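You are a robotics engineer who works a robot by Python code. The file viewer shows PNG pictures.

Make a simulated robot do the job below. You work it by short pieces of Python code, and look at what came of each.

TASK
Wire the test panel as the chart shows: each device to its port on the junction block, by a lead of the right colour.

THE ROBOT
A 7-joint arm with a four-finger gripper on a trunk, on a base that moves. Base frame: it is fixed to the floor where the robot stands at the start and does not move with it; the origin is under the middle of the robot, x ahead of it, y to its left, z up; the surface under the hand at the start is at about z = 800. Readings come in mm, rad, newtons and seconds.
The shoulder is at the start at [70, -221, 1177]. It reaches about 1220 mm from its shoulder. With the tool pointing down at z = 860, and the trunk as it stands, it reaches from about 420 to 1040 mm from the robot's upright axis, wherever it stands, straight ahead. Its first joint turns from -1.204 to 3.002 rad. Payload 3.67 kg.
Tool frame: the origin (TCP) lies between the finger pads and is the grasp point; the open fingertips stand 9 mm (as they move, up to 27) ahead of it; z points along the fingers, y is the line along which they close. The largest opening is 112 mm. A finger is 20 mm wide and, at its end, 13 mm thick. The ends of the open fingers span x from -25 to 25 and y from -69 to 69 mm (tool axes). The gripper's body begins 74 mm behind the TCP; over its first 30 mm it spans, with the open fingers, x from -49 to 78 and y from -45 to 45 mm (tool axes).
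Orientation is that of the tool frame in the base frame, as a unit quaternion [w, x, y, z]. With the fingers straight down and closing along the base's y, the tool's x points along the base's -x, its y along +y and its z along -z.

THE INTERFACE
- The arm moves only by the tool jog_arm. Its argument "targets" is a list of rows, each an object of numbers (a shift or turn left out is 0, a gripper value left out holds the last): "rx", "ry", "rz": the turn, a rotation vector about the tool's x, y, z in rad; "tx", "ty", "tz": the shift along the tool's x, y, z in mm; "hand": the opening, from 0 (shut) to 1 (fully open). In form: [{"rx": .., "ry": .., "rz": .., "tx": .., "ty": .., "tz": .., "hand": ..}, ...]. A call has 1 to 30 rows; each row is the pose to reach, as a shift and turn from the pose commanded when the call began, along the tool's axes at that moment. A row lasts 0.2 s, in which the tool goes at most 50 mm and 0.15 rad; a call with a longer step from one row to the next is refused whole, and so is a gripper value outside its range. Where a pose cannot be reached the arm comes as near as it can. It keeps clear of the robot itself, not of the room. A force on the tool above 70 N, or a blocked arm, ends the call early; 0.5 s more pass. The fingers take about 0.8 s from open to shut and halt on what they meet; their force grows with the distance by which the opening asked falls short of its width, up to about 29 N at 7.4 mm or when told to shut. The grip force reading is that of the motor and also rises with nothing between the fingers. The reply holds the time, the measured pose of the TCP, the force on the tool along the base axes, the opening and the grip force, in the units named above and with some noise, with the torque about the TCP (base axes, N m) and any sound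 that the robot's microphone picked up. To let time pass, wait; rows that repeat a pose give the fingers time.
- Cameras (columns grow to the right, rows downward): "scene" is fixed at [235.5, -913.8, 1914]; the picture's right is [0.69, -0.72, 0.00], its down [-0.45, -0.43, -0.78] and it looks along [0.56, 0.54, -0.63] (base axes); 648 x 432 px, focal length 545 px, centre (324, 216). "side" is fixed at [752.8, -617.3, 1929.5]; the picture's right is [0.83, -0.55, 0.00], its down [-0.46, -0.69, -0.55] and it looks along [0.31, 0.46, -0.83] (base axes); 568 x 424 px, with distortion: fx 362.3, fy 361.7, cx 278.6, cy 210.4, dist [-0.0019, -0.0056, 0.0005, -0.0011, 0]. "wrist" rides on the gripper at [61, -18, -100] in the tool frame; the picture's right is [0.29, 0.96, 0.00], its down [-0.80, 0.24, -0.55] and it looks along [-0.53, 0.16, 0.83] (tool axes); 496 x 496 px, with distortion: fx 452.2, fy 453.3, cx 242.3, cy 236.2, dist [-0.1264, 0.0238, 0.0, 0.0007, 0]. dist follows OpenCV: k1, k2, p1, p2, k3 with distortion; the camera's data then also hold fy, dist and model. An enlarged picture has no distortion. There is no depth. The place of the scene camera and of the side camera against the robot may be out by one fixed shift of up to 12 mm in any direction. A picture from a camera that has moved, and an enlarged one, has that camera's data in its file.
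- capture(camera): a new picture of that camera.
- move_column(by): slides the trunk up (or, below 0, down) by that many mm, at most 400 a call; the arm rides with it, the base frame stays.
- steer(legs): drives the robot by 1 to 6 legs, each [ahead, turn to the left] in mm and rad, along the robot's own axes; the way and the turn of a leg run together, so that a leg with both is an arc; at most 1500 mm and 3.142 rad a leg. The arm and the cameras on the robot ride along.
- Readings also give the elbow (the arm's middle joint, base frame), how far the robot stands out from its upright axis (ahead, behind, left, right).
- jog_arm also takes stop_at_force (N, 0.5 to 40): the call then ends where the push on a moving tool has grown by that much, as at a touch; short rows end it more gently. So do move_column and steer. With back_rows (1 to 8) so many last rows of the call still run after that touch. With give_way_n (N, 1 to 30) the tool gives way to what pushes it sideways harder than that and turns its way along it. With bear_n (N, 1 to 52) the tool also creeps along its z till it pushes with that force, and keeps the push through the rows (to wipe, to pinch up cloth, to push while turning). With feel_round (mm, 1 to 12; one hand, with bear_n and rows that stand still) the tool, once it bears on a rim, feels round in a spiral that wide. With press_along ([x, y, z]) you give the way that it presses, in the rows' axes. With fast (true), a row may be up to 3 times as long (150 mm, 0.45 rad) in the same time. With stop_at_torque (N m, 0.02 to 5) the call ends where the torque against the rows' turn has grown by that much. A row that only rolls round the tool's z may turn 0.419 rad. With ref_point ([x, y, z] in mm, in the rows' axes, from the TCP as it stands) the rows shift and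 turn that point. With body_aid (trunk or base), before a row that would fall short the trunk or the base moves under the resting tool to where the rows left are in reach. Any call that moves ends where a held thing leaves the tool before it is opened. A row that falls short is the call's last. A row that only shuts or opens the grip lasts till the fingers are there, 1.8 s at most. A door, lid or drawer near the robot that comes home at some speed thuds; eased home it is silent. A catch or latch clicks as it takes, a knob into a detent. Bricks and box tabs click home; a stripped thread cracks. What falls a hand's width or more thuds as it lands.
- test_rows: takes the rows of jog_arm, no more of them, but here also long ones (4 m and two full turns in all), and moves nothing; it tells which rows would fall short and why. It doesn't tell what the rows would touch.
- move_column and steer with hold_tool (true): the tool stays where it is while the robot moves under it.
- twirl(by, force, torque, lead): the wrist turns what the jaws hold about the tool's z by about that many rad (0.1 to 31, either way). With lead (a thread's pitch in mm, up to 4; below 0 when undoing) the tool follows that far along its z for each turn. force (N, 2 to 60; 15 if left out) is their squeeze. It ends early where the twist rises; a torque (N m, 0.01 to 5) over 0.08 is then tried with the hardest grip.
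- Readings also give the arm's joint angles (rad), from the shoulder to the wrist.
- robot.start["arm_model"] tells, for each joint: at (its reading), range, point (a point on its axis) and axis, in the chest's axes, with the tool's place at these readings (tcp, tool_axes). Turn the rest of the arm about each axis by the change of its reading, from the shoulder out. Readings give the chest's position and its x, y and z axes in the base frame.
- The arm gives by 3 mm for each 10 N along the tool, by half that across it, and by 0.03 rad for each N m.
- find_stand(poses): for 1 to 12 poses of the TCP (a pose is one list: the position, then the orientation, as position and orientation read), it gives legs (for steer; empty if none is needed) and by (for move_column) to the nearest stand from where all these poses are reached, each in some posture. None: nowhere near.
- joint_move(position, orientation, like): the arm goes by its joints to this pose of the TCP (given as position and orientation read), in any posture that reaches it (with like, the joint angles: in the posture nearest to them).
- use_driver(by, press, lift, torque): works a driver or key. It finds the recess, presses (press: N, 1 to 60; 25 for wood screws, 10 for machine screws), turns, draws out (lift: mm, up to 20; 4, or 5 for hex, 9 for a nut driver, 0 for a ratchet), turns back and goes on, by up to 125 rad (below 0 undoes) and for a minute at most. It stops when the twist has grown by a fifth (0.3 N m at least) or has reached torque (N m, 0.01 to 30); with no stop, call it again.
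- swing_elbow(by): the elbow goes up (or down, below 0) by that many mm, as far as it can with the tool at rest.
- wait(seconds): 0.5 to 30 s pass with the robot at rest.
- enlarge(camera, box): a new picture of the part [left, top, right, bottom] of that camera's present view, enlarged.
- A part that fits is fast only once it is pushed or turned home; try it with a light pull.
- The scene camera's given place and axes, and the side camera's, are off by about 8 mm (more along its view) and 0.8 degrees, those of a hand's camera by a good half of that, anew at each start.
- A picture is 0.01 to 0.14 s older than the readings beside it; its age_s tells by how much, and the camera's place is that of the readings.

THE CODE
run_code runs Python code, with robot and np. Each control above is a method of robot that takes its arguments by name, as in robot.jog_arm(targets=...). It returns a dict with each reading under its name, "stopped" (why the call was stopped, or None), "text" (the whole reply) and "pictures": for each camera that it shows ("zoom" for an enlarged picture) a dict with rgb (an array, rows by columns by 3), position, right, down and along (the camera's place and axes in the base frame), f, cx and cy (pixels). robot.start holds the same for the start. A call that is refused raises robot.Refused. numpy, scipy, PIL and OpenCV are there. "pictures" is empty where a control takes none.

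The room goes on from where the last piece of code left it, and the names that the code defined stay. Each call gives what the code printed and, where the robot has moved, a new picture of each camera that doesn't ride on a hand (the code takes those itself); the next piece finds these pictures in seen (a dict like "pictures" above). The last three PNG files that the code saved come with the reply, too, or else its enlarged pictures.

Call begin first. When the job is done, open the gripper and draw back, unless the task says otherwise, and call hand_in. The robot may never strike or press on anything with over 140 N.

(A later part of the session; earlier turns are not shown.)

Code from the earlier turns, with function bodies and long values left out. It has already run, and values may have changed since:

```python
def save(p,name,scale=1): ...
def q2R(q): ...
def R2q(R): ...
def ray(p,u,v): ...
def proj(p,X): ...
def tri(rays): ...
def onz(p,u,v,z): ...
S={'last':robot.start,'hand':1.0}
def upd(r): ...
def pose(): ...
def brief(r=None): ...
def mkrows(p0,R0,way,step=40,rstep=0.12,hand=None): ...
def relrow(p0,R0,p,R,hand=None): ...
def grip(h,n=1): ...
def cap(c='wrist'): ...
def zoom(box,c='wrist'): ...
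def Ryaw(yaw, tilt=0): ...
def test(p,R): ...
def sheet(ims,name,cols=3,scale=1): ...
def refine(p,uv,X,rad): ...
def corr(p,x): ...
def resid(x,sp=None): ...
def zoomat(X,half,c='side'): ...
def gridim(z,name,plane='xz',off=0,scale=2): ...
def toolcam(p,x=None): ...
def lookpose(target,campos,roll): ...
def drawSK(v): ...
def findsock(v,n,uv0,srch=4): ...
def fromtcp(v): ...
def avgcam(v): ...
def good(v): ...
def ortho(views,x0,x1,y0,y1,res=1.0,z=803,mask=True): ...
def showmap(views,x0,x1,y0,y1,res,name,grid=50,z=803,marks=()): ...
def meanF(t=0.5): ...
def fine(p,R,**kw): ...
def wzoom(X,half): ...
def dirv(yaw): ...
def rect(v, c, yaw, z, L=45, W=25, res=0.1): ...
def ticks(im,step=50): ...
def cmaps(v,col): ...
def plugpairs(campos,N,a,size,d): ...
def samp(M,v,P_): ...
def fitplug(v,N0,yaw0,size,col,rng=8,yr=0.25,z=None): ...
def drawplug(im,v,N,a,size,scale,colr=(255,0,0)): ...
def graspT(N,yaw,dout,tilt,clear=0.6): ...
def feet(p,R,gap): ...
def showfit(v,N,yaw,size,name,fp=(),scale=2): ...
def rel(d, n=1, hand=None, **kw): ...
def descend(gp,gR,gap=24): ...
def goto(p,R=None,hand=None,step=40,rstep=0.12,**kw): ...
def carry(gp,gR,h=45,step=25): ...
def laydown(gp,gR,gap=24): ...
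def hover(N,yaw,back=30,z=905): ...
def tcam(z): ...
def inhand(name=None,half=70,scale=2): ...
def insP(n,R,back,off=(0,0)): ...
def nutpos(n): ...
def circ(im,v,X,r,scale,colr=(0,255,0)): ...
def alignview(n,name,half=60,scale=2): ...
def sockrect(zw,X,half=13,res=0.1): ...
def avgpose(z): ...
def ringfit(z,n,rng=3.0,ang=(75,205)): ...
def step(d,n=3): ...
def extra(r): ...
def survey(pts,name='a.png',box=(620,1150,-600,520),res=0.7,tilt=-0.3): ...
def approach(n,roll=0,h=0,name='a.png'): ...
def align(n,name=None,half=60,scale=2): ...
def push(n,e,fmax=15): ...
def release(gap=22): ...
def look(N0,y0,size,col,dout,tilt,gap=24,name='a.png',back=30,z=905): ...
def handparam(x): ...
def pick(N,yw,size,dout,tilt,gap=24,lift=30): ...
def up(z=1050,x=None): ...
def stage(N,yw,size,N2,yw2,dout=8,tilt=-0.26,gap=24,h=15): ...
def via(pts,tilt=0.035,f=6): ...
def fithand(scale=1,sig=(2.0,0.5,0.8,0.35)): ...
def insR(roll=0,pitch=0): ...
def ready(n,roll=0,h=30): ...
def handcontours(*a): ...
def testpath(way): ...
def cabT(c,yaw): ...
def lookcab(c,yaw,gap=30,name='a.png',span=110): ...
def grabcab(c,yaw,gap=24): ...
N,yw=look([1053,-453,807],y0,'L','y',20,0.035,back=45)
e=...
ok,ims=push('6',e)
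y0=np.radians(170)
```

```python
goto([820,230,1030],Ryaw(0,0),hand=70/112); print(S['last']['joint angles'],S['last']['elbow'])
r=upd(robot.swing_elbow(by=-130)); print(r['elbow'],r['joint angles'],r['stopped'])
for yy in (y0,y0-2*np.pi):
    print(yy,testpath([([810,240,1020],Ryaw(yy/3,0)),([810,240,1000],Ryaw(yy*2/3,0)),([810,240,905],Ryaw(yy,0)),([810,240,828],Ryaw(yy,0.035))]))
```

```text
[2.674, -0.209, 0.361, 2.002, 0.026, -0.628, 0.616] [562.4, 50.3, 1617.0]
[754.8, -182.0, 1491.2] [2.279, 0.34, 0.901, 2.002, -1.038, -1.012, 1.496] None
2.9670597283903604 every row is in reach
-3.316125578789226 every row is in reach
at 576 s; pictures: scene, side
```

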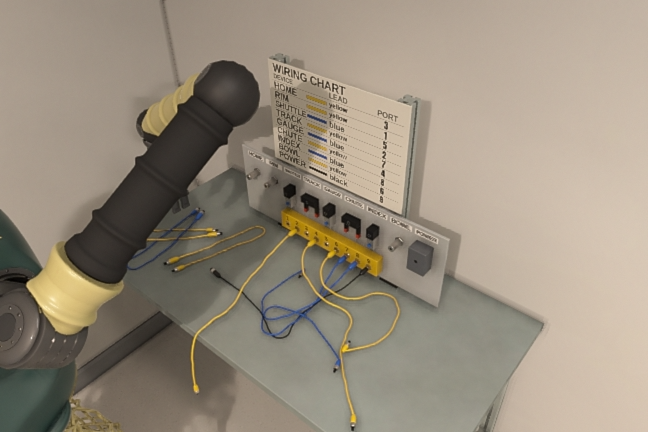

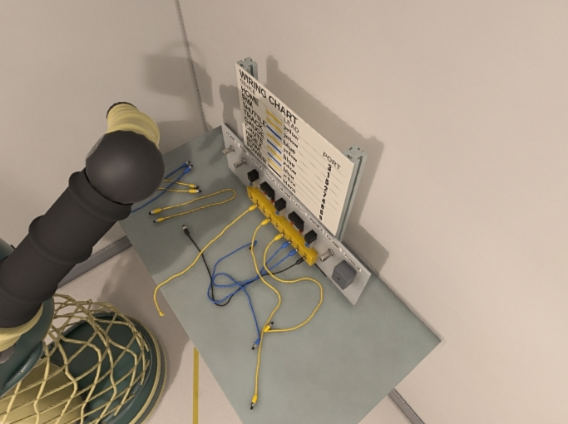

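```python
for p,y in [([810,240,1020],y0/3),([810,240,1000],y0*2/3),([810,240,960],y0)]:
    goto(p,Ryaw(y,0)); print(S['last']['joint angles'],S['last']['elbow'])
N,yw=look([765,248,807],y0,'L','y',20,0.035,back=45); print(S['last']['elbow'])
```

```text
[2.157, 0.389, 1.033, 2.005, -1.155, -1.115, 0.6] [787.8, -199.6, 1436.5]
[2.042, 0.429, 1.126, 2.016, -1.267, -1.196, -0.323] [809.0, -210.2, 1386.7]
[1.927, 0.449, 1.169, 2.019, -1.379, -1.22, -1.274] [828.2, -215.1, 1339.5]
plug [766.61 249.51 807.2 ] 2.921 q 0.69 [1.868, 0.428, 1.124, 2.007, -1.443, -1.175, -1.251]
[838.1, -204.0, 1306.3]
at 586 s; pictures: scene, side, a.png
```

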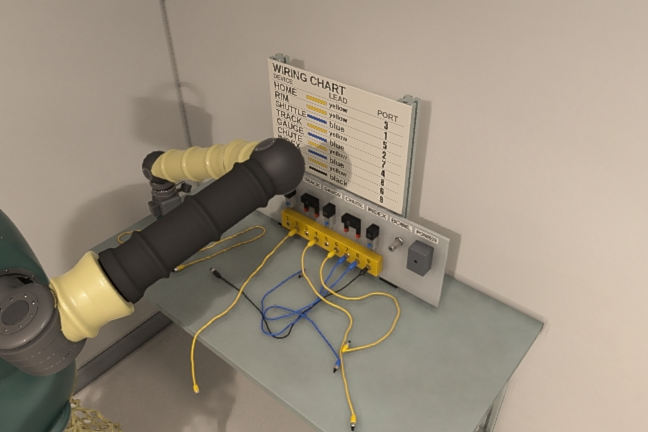

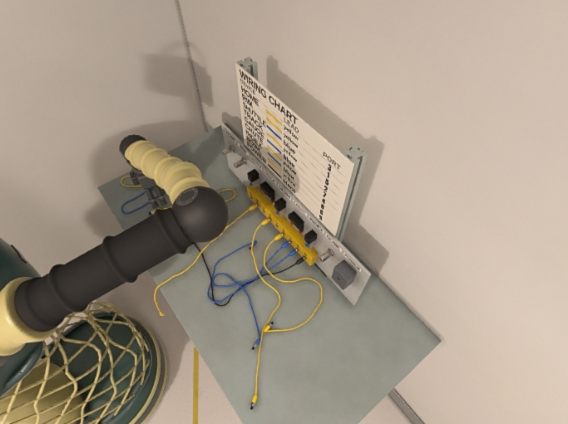

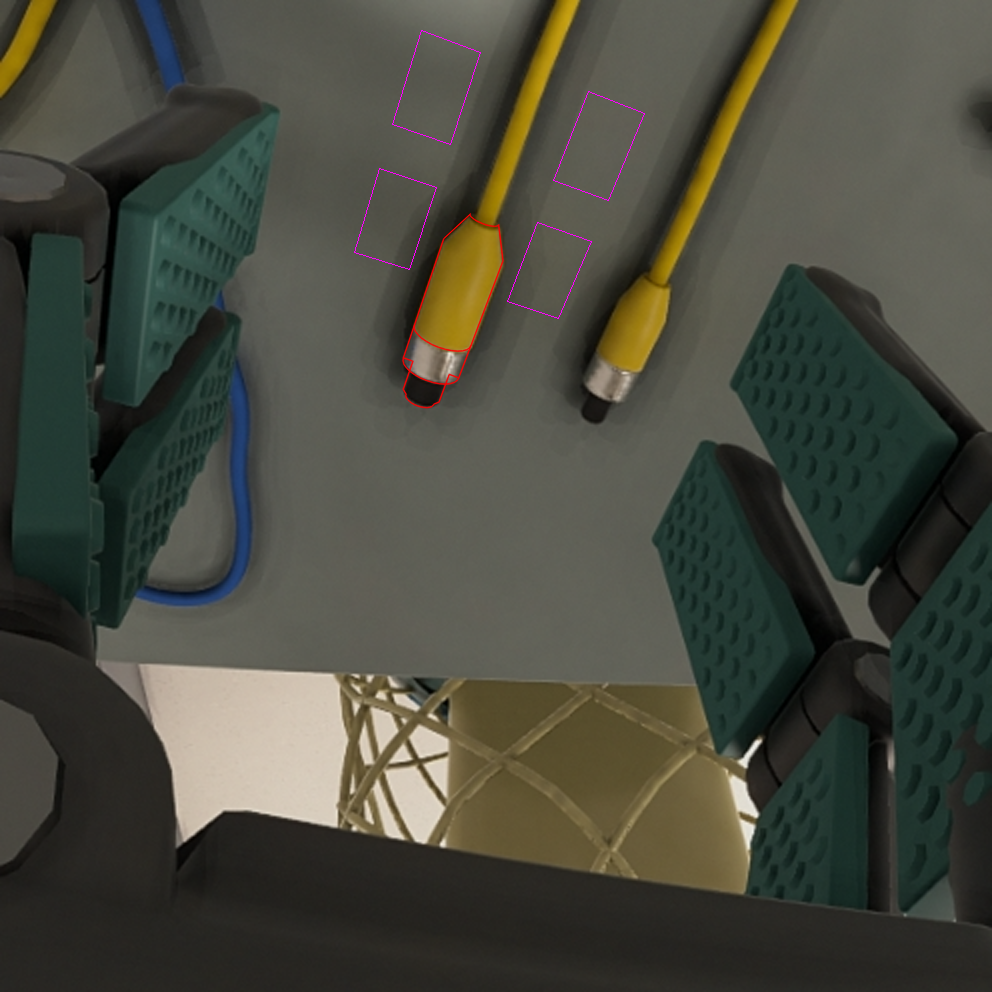

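```python
if pick(N,yw,'L',20,0.035,lift=60):
    via([([850,300,980],2.2),([930,300,1020],1.3)]); print(S['last']['joint angles'],S['last']['elbow'])
    r=upd(robot.swing_elbow(by=200)); print(r['elbow'],r['joint angles'],r['stopped'])
```

```text
down: off [0.57 0.74 0.14] F [0.4, -0.2, 1.4] touch
t 589.6 p [812.2 240.1 828.3] F [ 0.1 -0.2  0.6] T [ 0.    0.03 -0.01] gap 13.9 gf 28.9 stop None
t 591.4 p [811.7 239.  887.6] F [-0.2 -0.9 -1.1] T [-0.01 -0.01  0.01] gap 13.9 gf 28.8 stop None
t 600.9 p [ 928.6  298.9 1020.6] F [ 0.2 -0.6 -0.5] T [ 0.    0.01 -0.02] gap 13.9 gf 29.0 stop None
[2.032, 0.316, 1.082, 1.677, -1.145, -1.185, 0.094] [816.2, -151.5, 1393.1]
[660.3, 43.8, 1557.0] [2.454, -0.157, 0.401, 1.679, -0.175, -0.749, -0.543] None
at 603 s; pictures: scene, side
```

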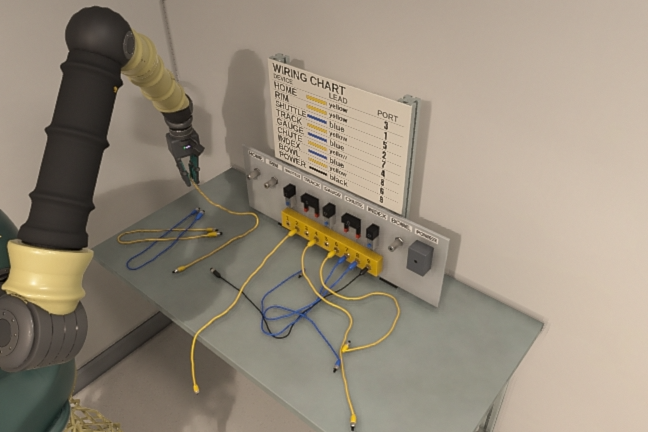

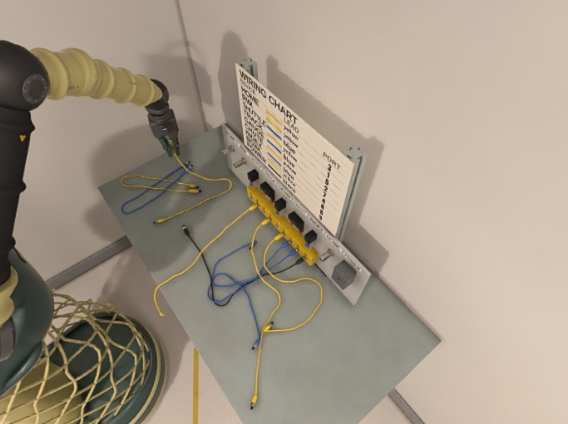

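```python
via([([980,200,1040],0.4),([990,40,1010],0.06)]); print(S['last']['joint angles'],S['last']['elbow'])
```

```text
t 615.6 p [ 990.1   41.7 1008.7] F [ 0.5  0.  -0.8] T [0.02 0.   0.  ] gap 13.9 gf 28.5 stop None
[2.512, -0.087, -0.033, 1.836, 0.141, -0.648, 0.073] [656.4, -8.4, 1580.9]
at 616 s; pictures: scene, side
```

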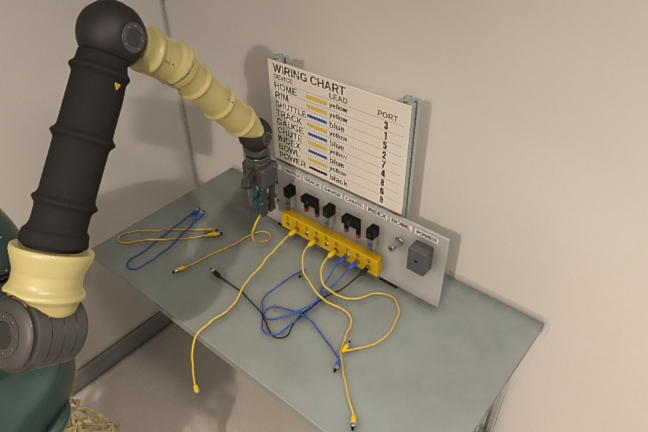

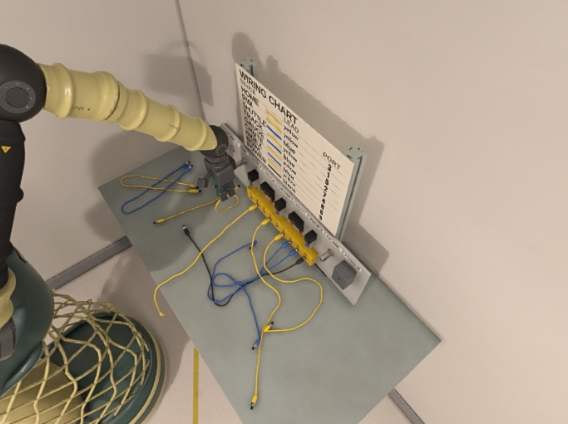

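```python
e=None
if via([([1000,-12,960],0.06)]): e=ready('3',0.0,35)
print(S['last']['elbow'])
```

```text
t 619.1 p [1000.2  -12.6  960.3] F [-0.8 -0.2 -0.6] T [ 0.01 -0.02 -0.02] gap 13.9 gf 28.4 stop None
F [ 0.3  -0.47 -0.23] [-12.86   1.03   0.32] [2.274, -0.002, -0.086, 1.728, 0.124, -0.515, -0.003]
in hand [-0.13 -0.09 -0.72 -0.02] [-45.35   0.44  22.25] [-99.92   2.06   3.44] -2.89
socket vs model [ 0.    0.51 -0.18] nose->socket [ 4.21 -1.17 -1.3 ] q 4.52
[747.8, -36.3, 1494.4]
at 625 s; pictures: scene, side, a.png
```

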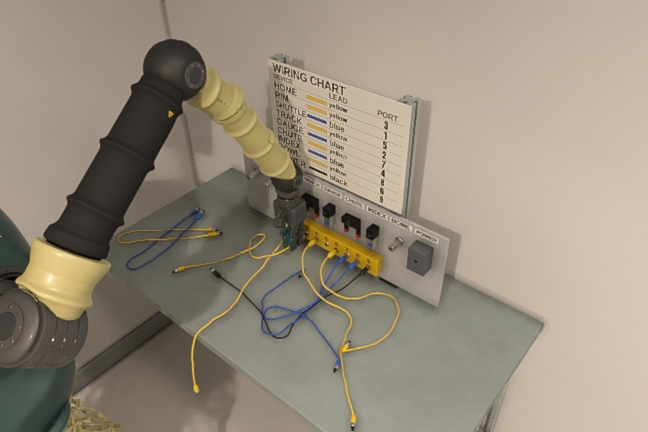

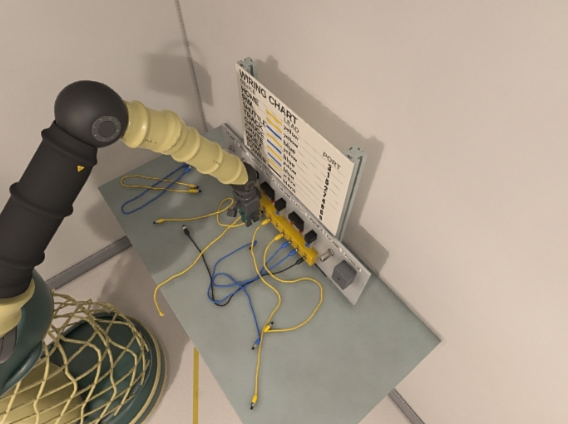

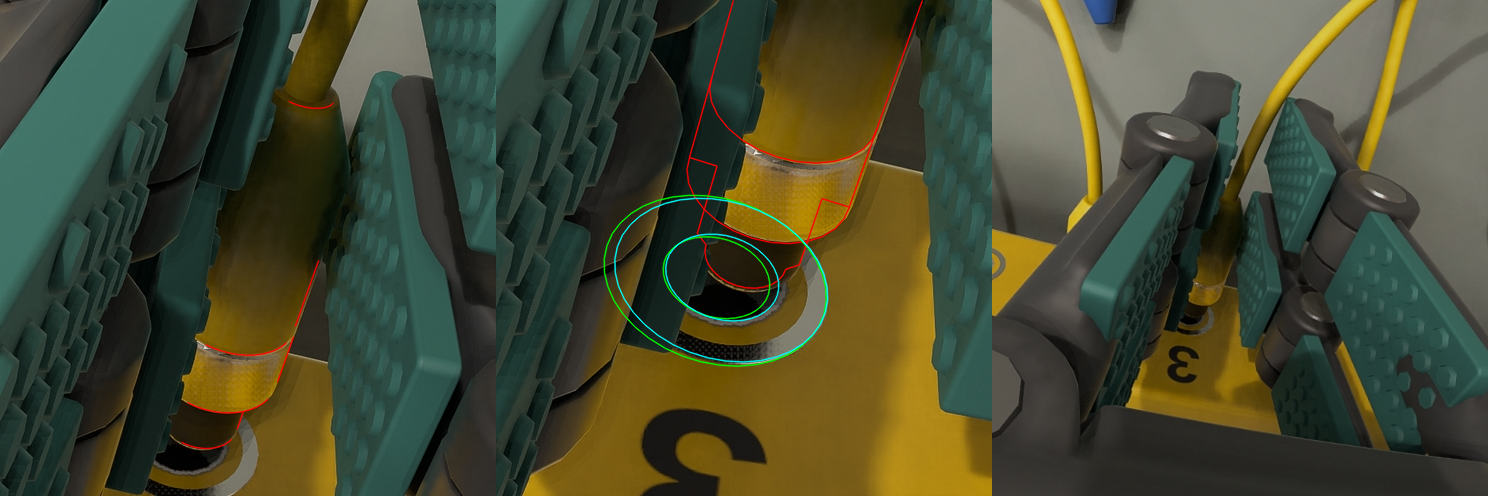

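```python
ok,ims=push('3',e); sheet(ims,'b.png',3)
if ok:
    release(); up(1000)
    y0=np.arctan2(18,42)
    goto([940,340,1000],Ryaw(y0,0),hand=70/112)
    N,yw=look([991,370,807],y0,'L','b',20,0.035,gap=20,back=45); print(S['last']['elbow'])
```

```text
socket vs model [-0.    0.28 -0.46] nose->socket [3.02 0.   0.17] q 4.61
-9.4:0/-0/-0 | -7.8:-1/1/-0 | -7.3:-2/-0/0 | -6.9:-3/1/1 | -5.3:-6/-1/1 | -5.1:-7/0/1 | -4.6:-9/1/1 | -3.6:-10/1/1 | -2.4:-10/0/0 | 0.4:-9/1/0 snap | -0.1:-10/1/-0 | -0.0:-16/2/1
pull -0.1:-12/1/-0 | -0.0:-8/1/-0 | -0.0:-4/1/-1 | -0.1:-1/1/-1 | -0.1:4/2/-3
held True [-1.23  3.34 -1.03]
t 644.0 p [1007.9  -16.7  939.2] F [ 0.4  0.2 -0.1] T [-0.03  0.02  0.01] gap 21.4 gf 0.0 stop None
plug [985.7  367.86 807.2 ] 0.398 q 0.79 [2.236, -0.26, 0.374, 1.517, -0.215, -0.71, 0.412]
[708.8, 111.7, 1464.8]
at 652 s; pictures: scene, side, b.png, a.png
```

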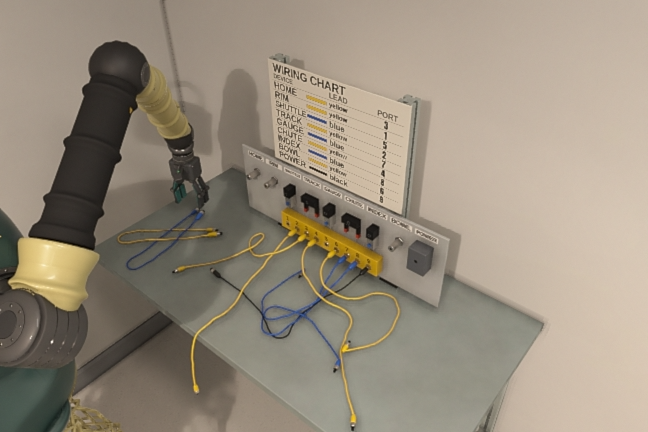

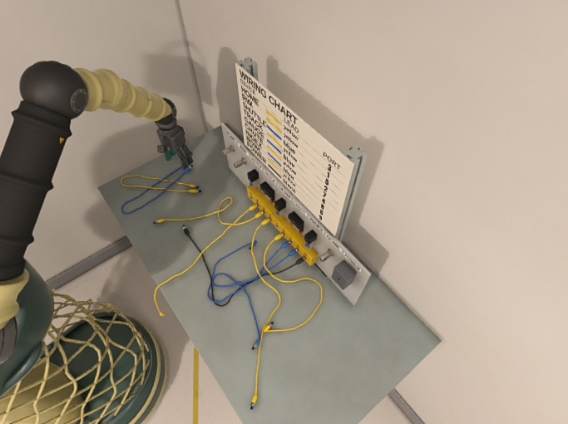

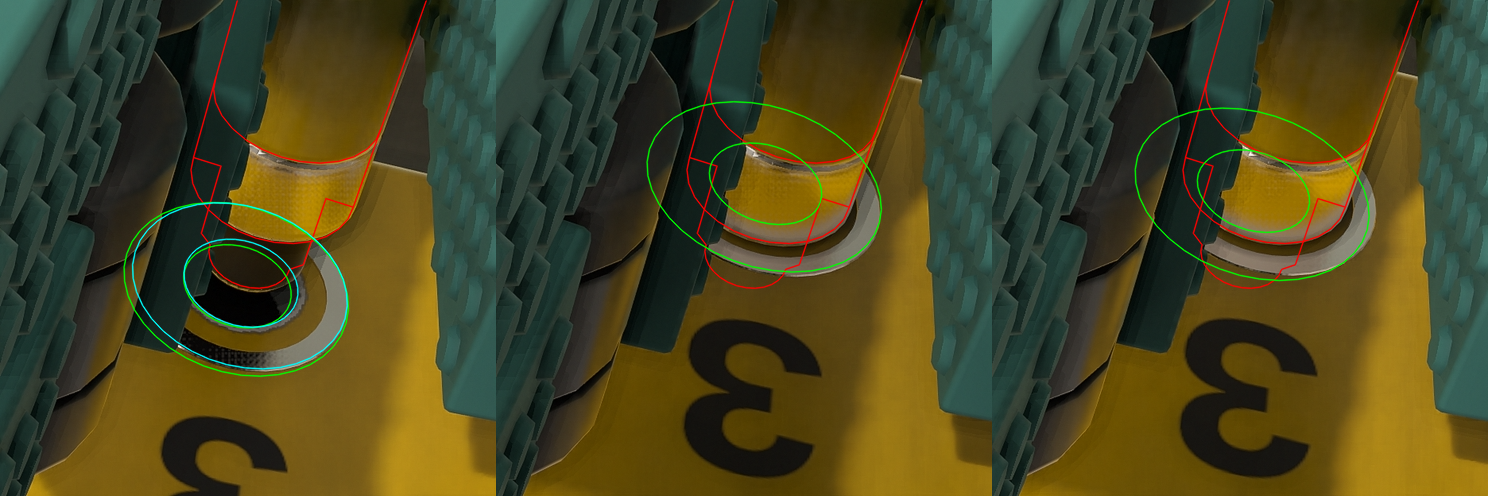

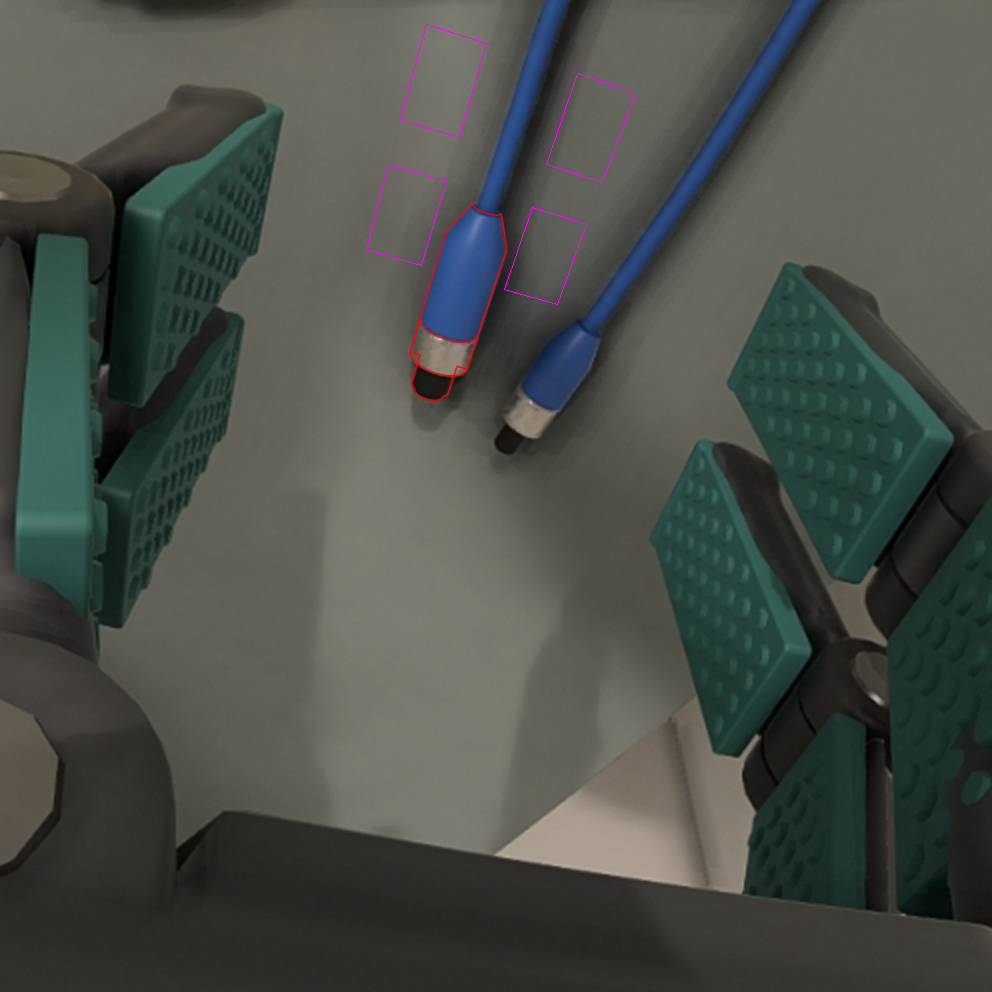

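```python
if pick(N,yw,'L',20,0.035,lift=60):
    via([([950,300,990],0.0),([950,120,1000],-0.5)]); print(S['last']['joint angles'],S['last']['elbow'])
```

```text
down: off [2.24 1.43 0.24] F [-1.1, 0.2, 0.3] touch
t 655.7 p [945.7 351.5 828.4] F [-0.1 -0.8  0.2] T [-0.04  0.   -0.02] gap 13.9 gf 28.9 stop None
t 657.7 p [942.5 352.5 887.4] F [-0.3  0.1  0.3] T [ 0.01  0.   -0.01] gap 13.9 gf 29.1 stop None
t 671.2 p [ 950.1  120.3 1000.5] F [ 0.1 -0.6 -0.1] T [ 0.    0.01 -0.01] gap 13.9 gf 29.0 stop None
[2.519, -0.098, 0.14, 1.869, -0.049, -0.621, 0.934] [650.1, 3.6, 1582.7]
at 671 s; pictures: scene, side
```

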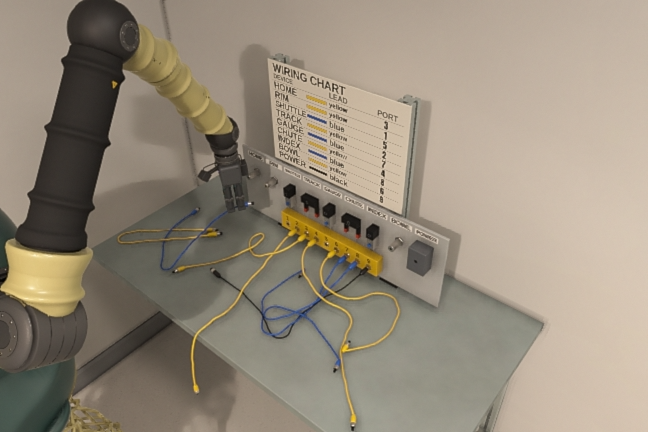

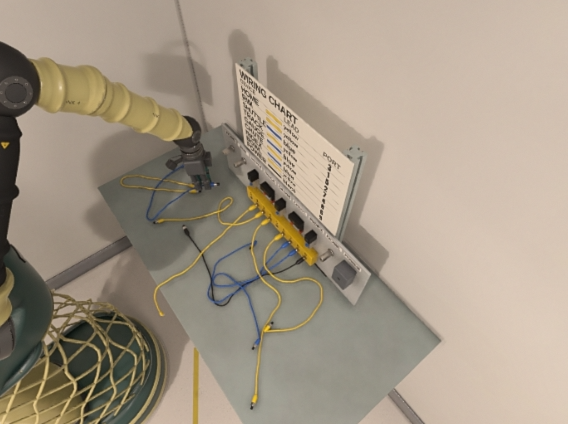

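```python
e=None
if via([([985,-70,975],-0.2)]): e=ready('5',0.42,40)
print(S['last']['elbow'])
```

```text
t 681.1 p [983.6 -72.8 975.4] F [-0.8  0.1  0.2] T [0.01 0.03 0.  ] gap 13.9 gf 28.7 stop None
F [-0.11 -0.08 -0.38] [-15.74   0.79  -0.24] [2.255, 0.674, 0.225, 1.712, -0.332, -0.586, 0.061]
in hand [ 0.31 -0.1  -0.07  0.02] [-44.13  -0.05  22.23] [-99.94   0.2    3.54] -2.71
socket vs model [-0.    0.36  0.41] nose->socket [ 6.72 -0.35  0.23] q 5.09
[742.7, -361.2, 1417.9]
at 690 s; pictures: scene, side, a.png
```

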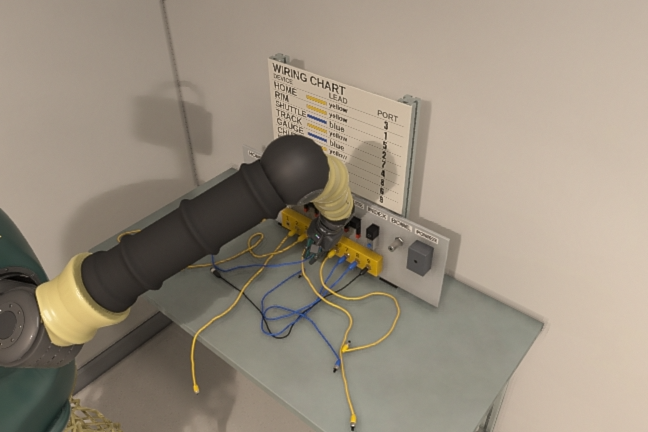

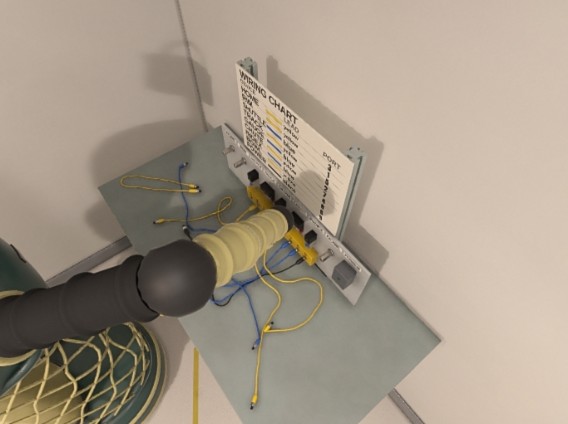

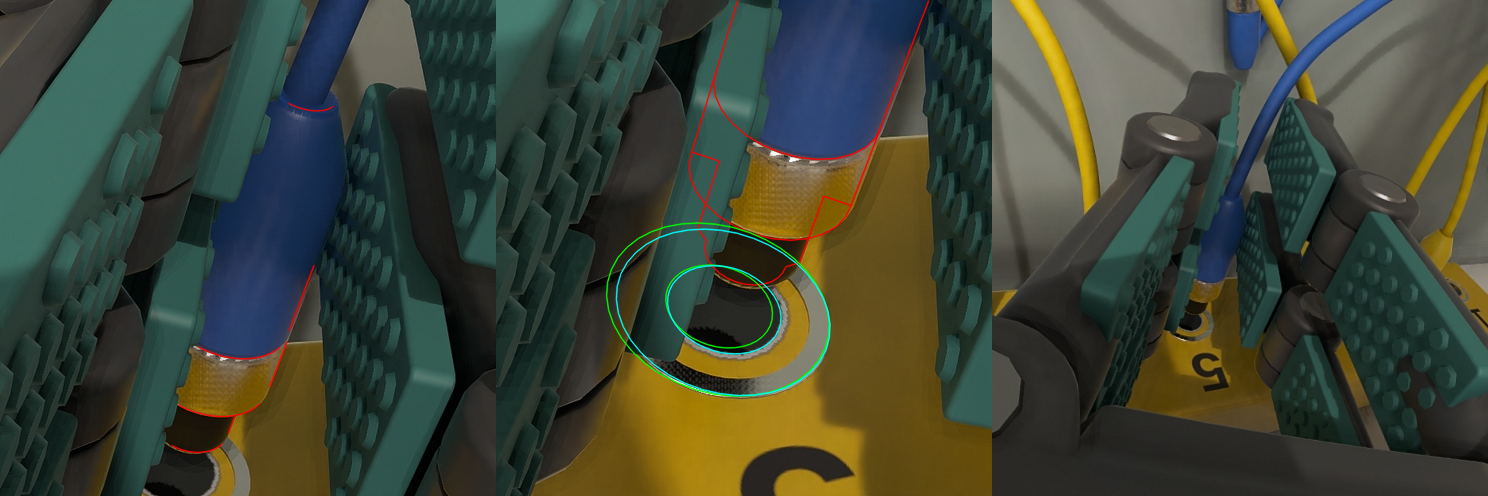

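```python
ok,ims=push('5',e); sheet(ims,'a.png',3)
if ok:
    release(); up()
    TV=survey([[820,-20,1130],[820,250,1130]],box=(620,1150,-250,520),res=0.55,tilt=-0.32,name='b.png'); print(S['last']['joint angles'],S['last']['elbow'])
```

```text
socket vs model [-0.   -0.4   0.56] nose->socket [2.11 0.06 0.79] q 5.02
-10.3:-0/0/-0 | -8.8:-0/1/-1 | -7.0:-1/0/-1 | -5.9:-4/-1/-2 | -5.2:-6/-0/-1 | -4.6:-8/-1/-2 | -4.8:-10/-0/-3 | -4.3:-12/-1/-2 | -0.5:-9/-1/-3 snap | 1.4:-10/-1/-1 | 1.5:-12/-0/-1 | 1.8:-17/-1/-2
pull 1.7:-14/0/-1 | 0.8:-10/1/-1 | 0.9:-7/1/-2 | 0.8:-3/1/-2 | 0.8:2/1/-2 | 0.7:6/1/-2
held True [ 2.42  1.87 -3.26]
t 709.1 p [1015.8 -107.5  936.1] F [-0.1  0.1  0.3] T [-0.02  0.02 -0.03] gap 21.6 gf 0.0 stop None
[2.635, -0.03, 0.443, 1.81, 0.059, -1.073, 0.813] [606.1, -33.8, 1621.1]
at 719 s; pictures: scene, side, a.png, b.png
```

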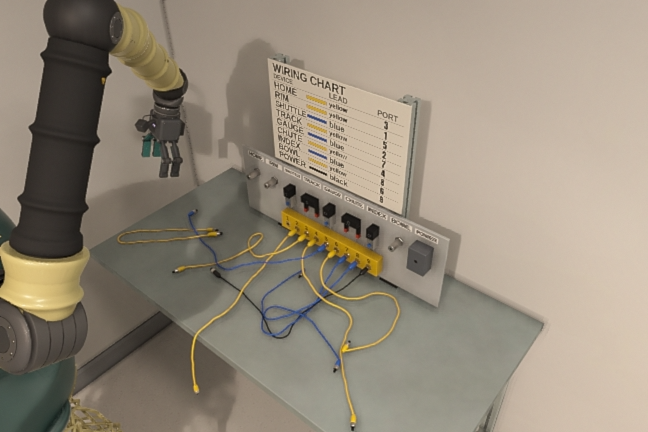

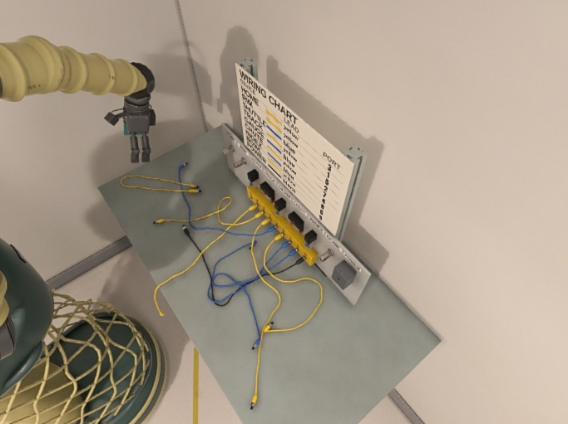

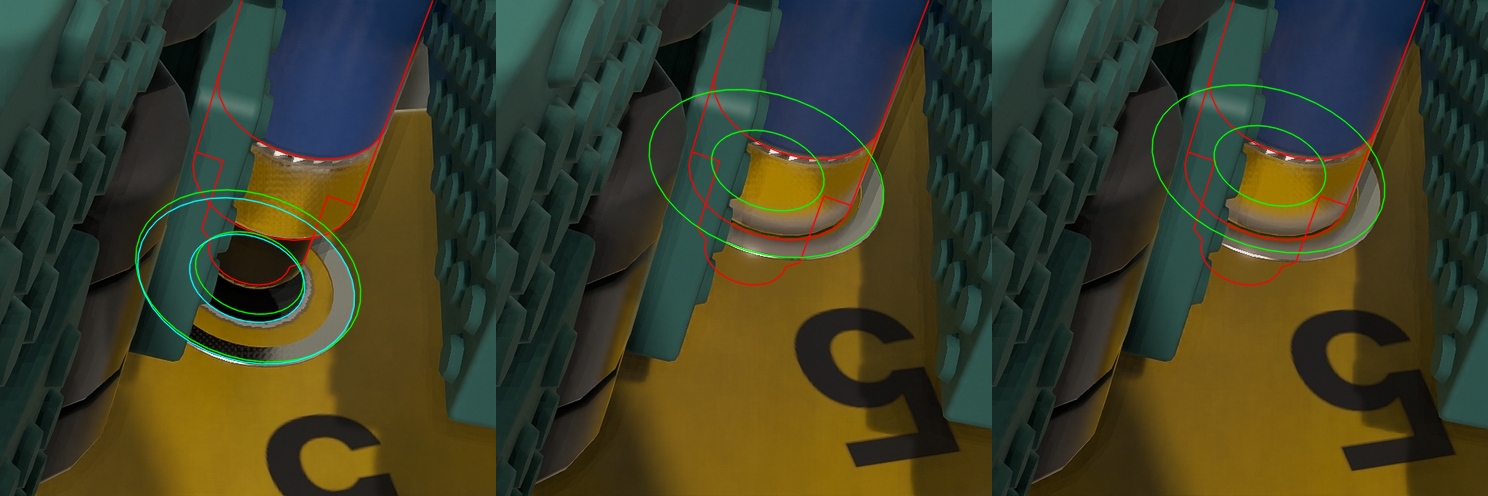

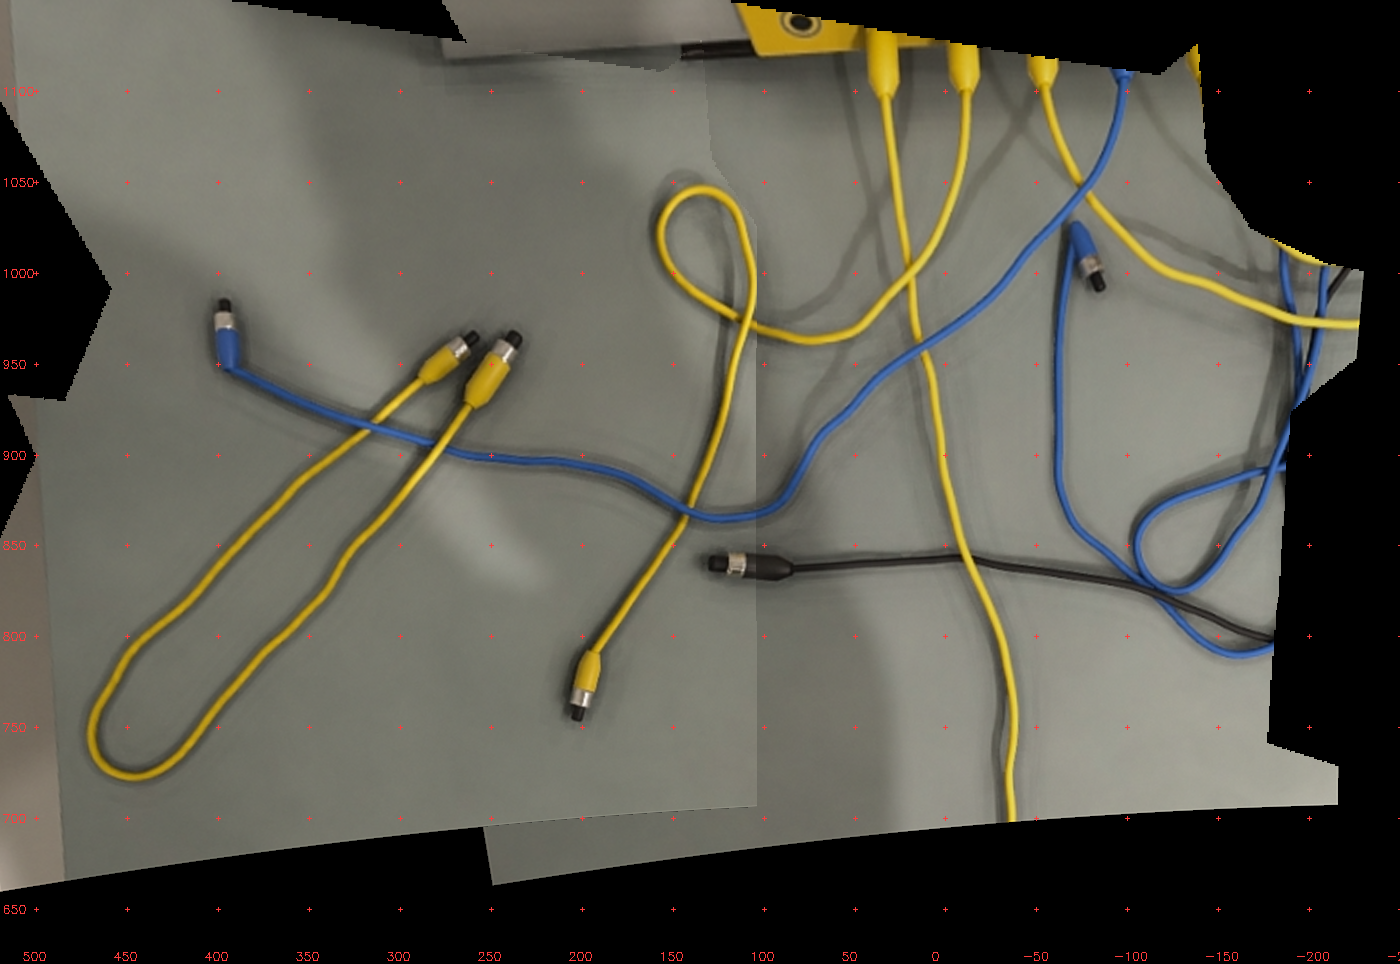

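```python
y0=np.radians(-35)
goto([920,270,1000],Ryaw(y0,0),hand=70/112)
N,yw=look([958,240,807],y0,'L','y',23,-0.26,gap=19,back=45); print(S['last']['elbow'])
```

```text
plug [957.96 240.16 807.2 ] -0.595 q 0.66 [2.347, -0.276, 0.25, 1.731, 0.016, -0.579, 1.189]
[677.4, 105.3, 1511.1]
at 723 s; pictures: scene, side, a.png
```

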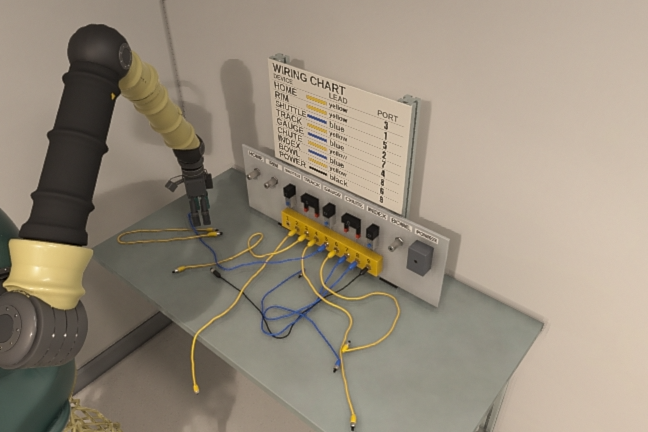

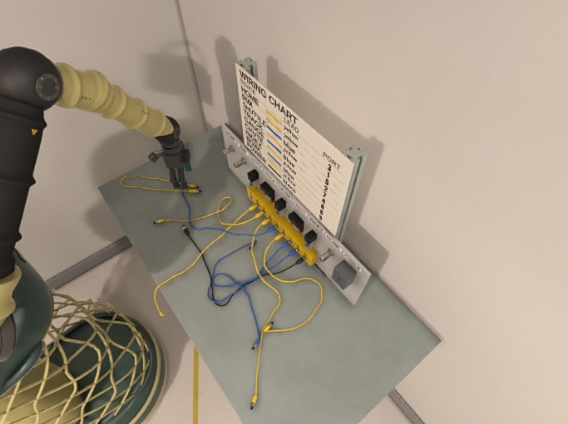

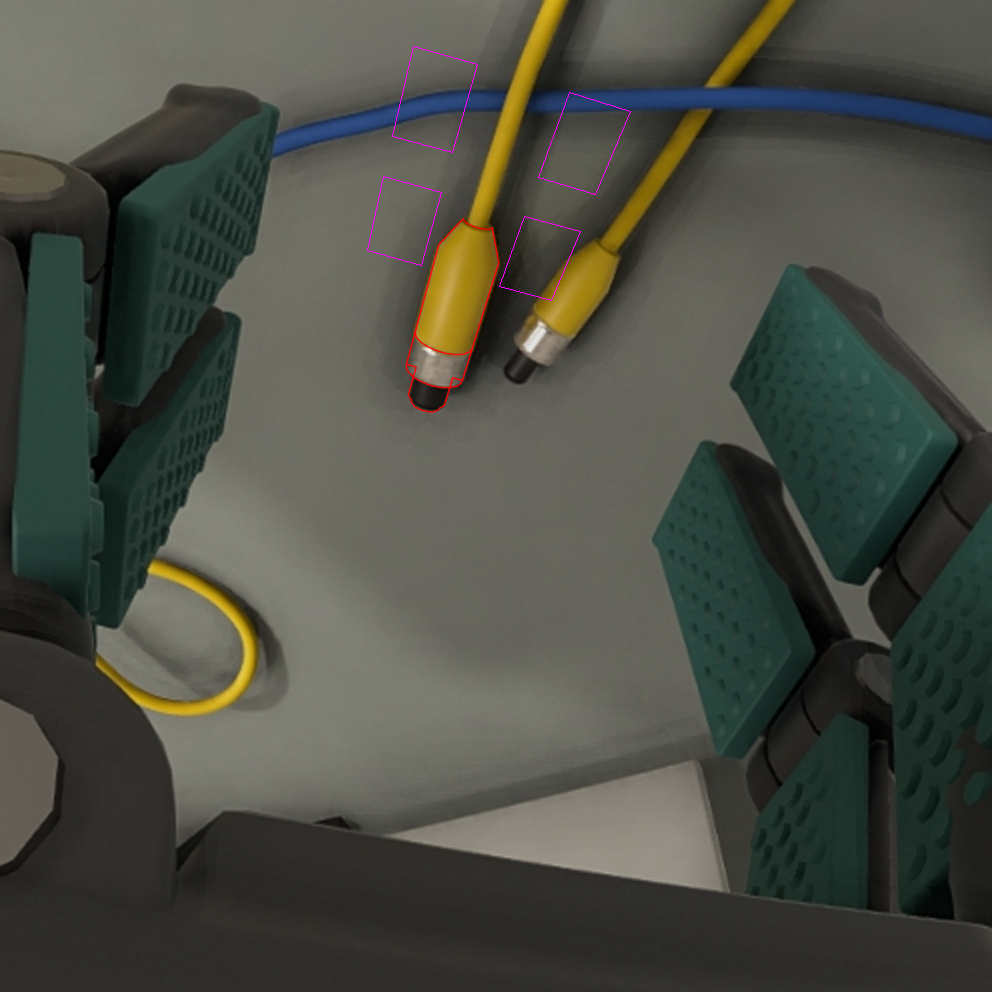

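```python
gp,gR=graspT(N,yw,39,-0.3); off=descend(gp,gR,21)
if off[2]<1.8:
    rel([0,0,1.0]); r=rel(dirv(yw)*28,10,stop_at_force=3); brief(); a=cap()
    if not r['stopped']:
        grip(0); brief(); b=cap(); rel([0,0,15],3)
        N2=np.array([990,222,807.2]); y2=-0.5
        gp,gR=graspT(N2,y2,11,-0.3)
        r=goto(gp+[0,0,15],gR,step=5,stop_at_force=5); brief()
        sheet([a,b,cap()],'a.png',3)
```

```text
down: off [-0.2   0.35 -0.08] F [-0.1, 0.8, 1.6] touch
t 729.4 p [924.1 263.6 833.7] F [-0.5  0.5  0.1] T [-0.01 -0.01  0.01] gap 21.2 gf 0.1 stop stopped in row 7: the force on the tool changed by as much as was asked; the commanded pose now lies on the row's line, as far along as the tool got
at 729 s; pictures: scene, side
```

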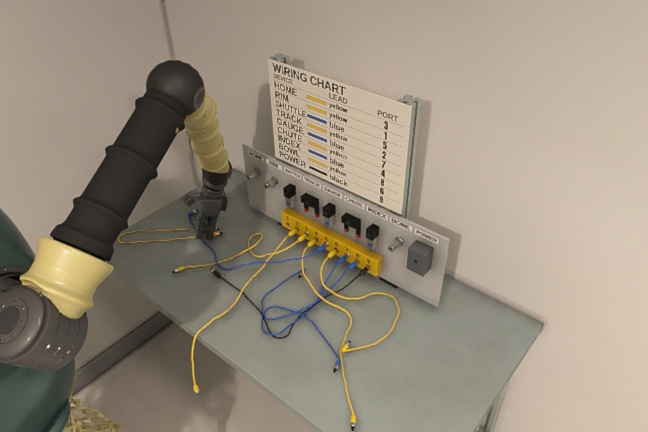

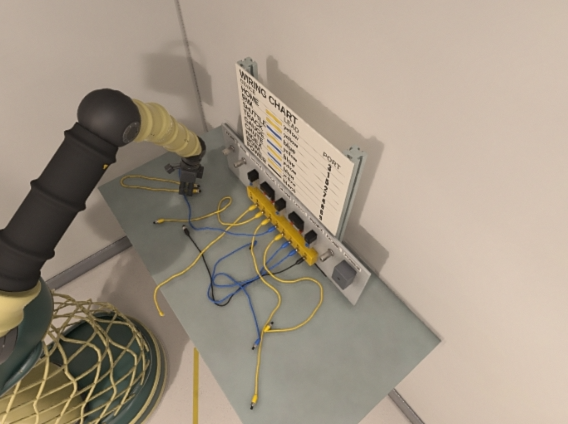

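```python
save(cap(),'a.png',2); print(meanF())
p,R=pose(); print(((p+R@np.array([-25,0,27.]))-N)@dirv(yw), (p+R@np.array([-25,0,27.])))
```

```text
[-0.16  0.13  0.31]
-25.181801272466537 [937.32 254.59 799.96]
at 730 s; pictures: scene, side, a.png
```

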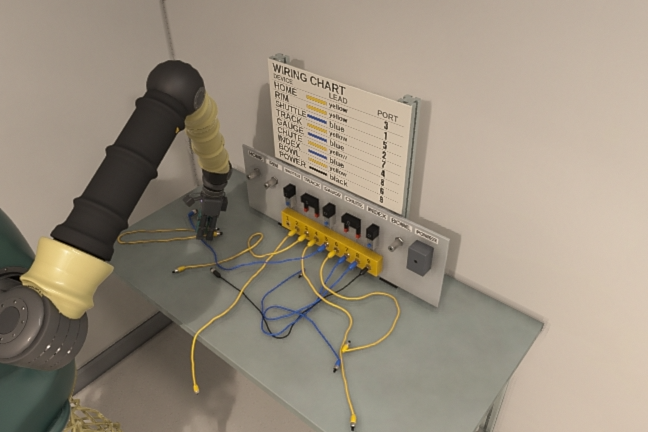

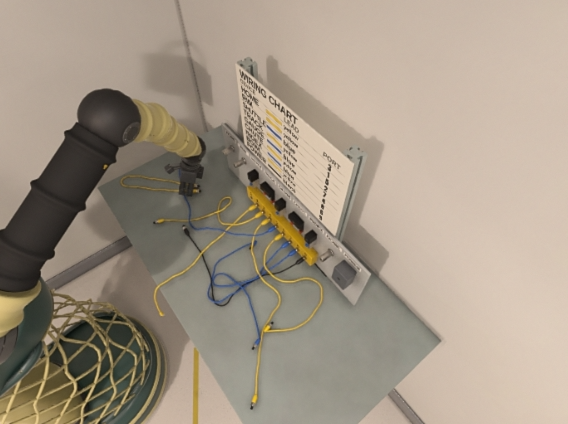

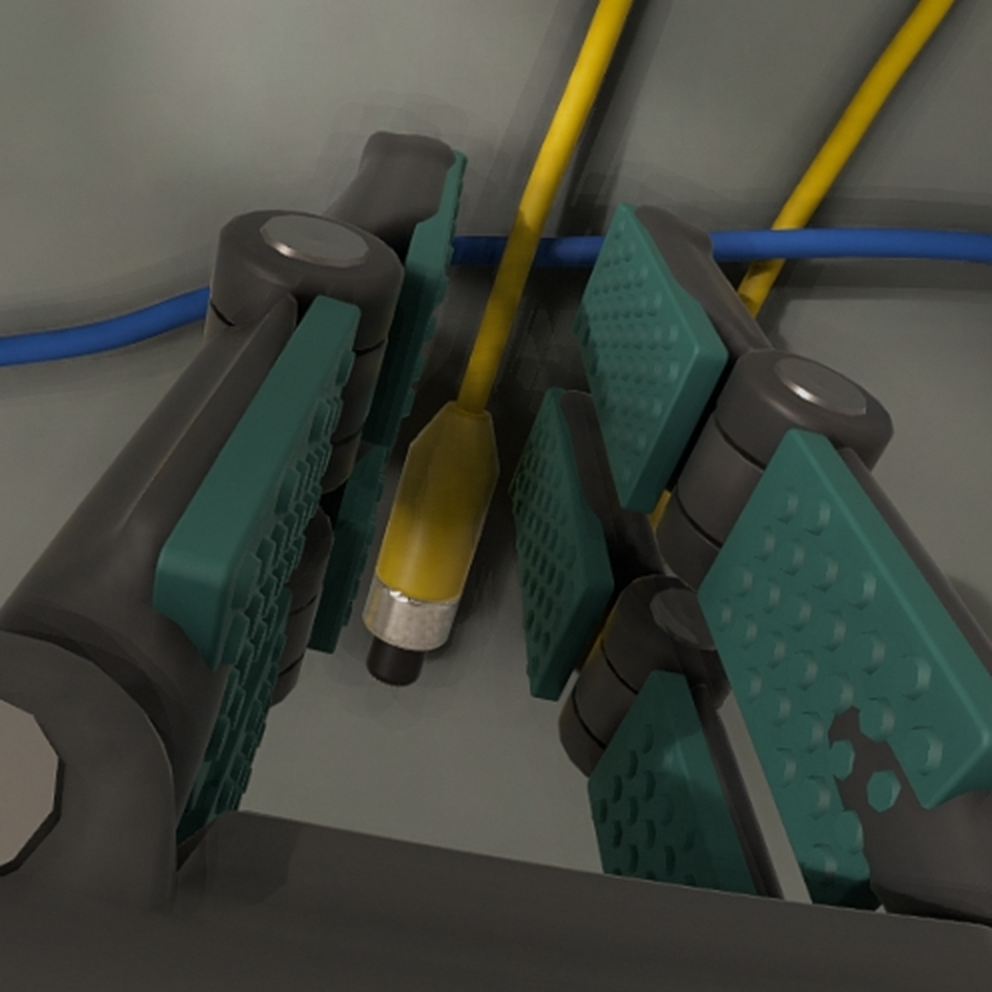

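```python
rel([0,0,1.4]); r=rel(dirv(yw)*13,6,stop_at_force=3); brief(); a=cap()
if not r['stopped']:
    grip(0); brief(); b=cap(); rel([0,0,15],3)
    N2=np.array([990,222,807.2]); y2=-0.5
    gp,gR=graspT(N2,y2,12,-0.3)
    r=goto(gp+[0,0,15],gR,step=5,stop_at_force=5); brief()
    r=goto(gp+[0,0,-3],gR,step=3,stop_at_force=2.5); print('lay: off',pose()[0]-gp,r['ft_force'],r['finger_gap'])
    grip(22/112,2); rel([0,0,40],4)
    sheet([a,b],'b.png',2)
    N,yw=look(N2,y2,'L','y',20,0.035,back=45)
```

```text
t 732.1 p [935.1 254.9 835.5] F [ 0.9 -0.3 -1. ] T [0.02 0.   0.  ] gap 21.2 gf 0.0 stop None
t 732.8 p [935.1 255.  835. ] F [0.  0.  0.7] T [-0.01  0.04  0.  ] gap 13.8 gf 29.2 stop None
t 736.5 p [965.8 236.3 846.9] F [-0.1  0.4  0.4] T [0.03 0.02 0.  ] gap 13.6 gf 28.8 stop None
lay: off [ 0.89 -0.38  1.12] [-0.7, 0.6, 1.7] 13.6
plug [990.15 221.91 807.2 ] -0.521 q 0.71 [2.316, -0.22, 0.237, 1.698, -0.058, -0.592, 1.086]
at 742 s; pictures: scene, side, b.png, a.png
```

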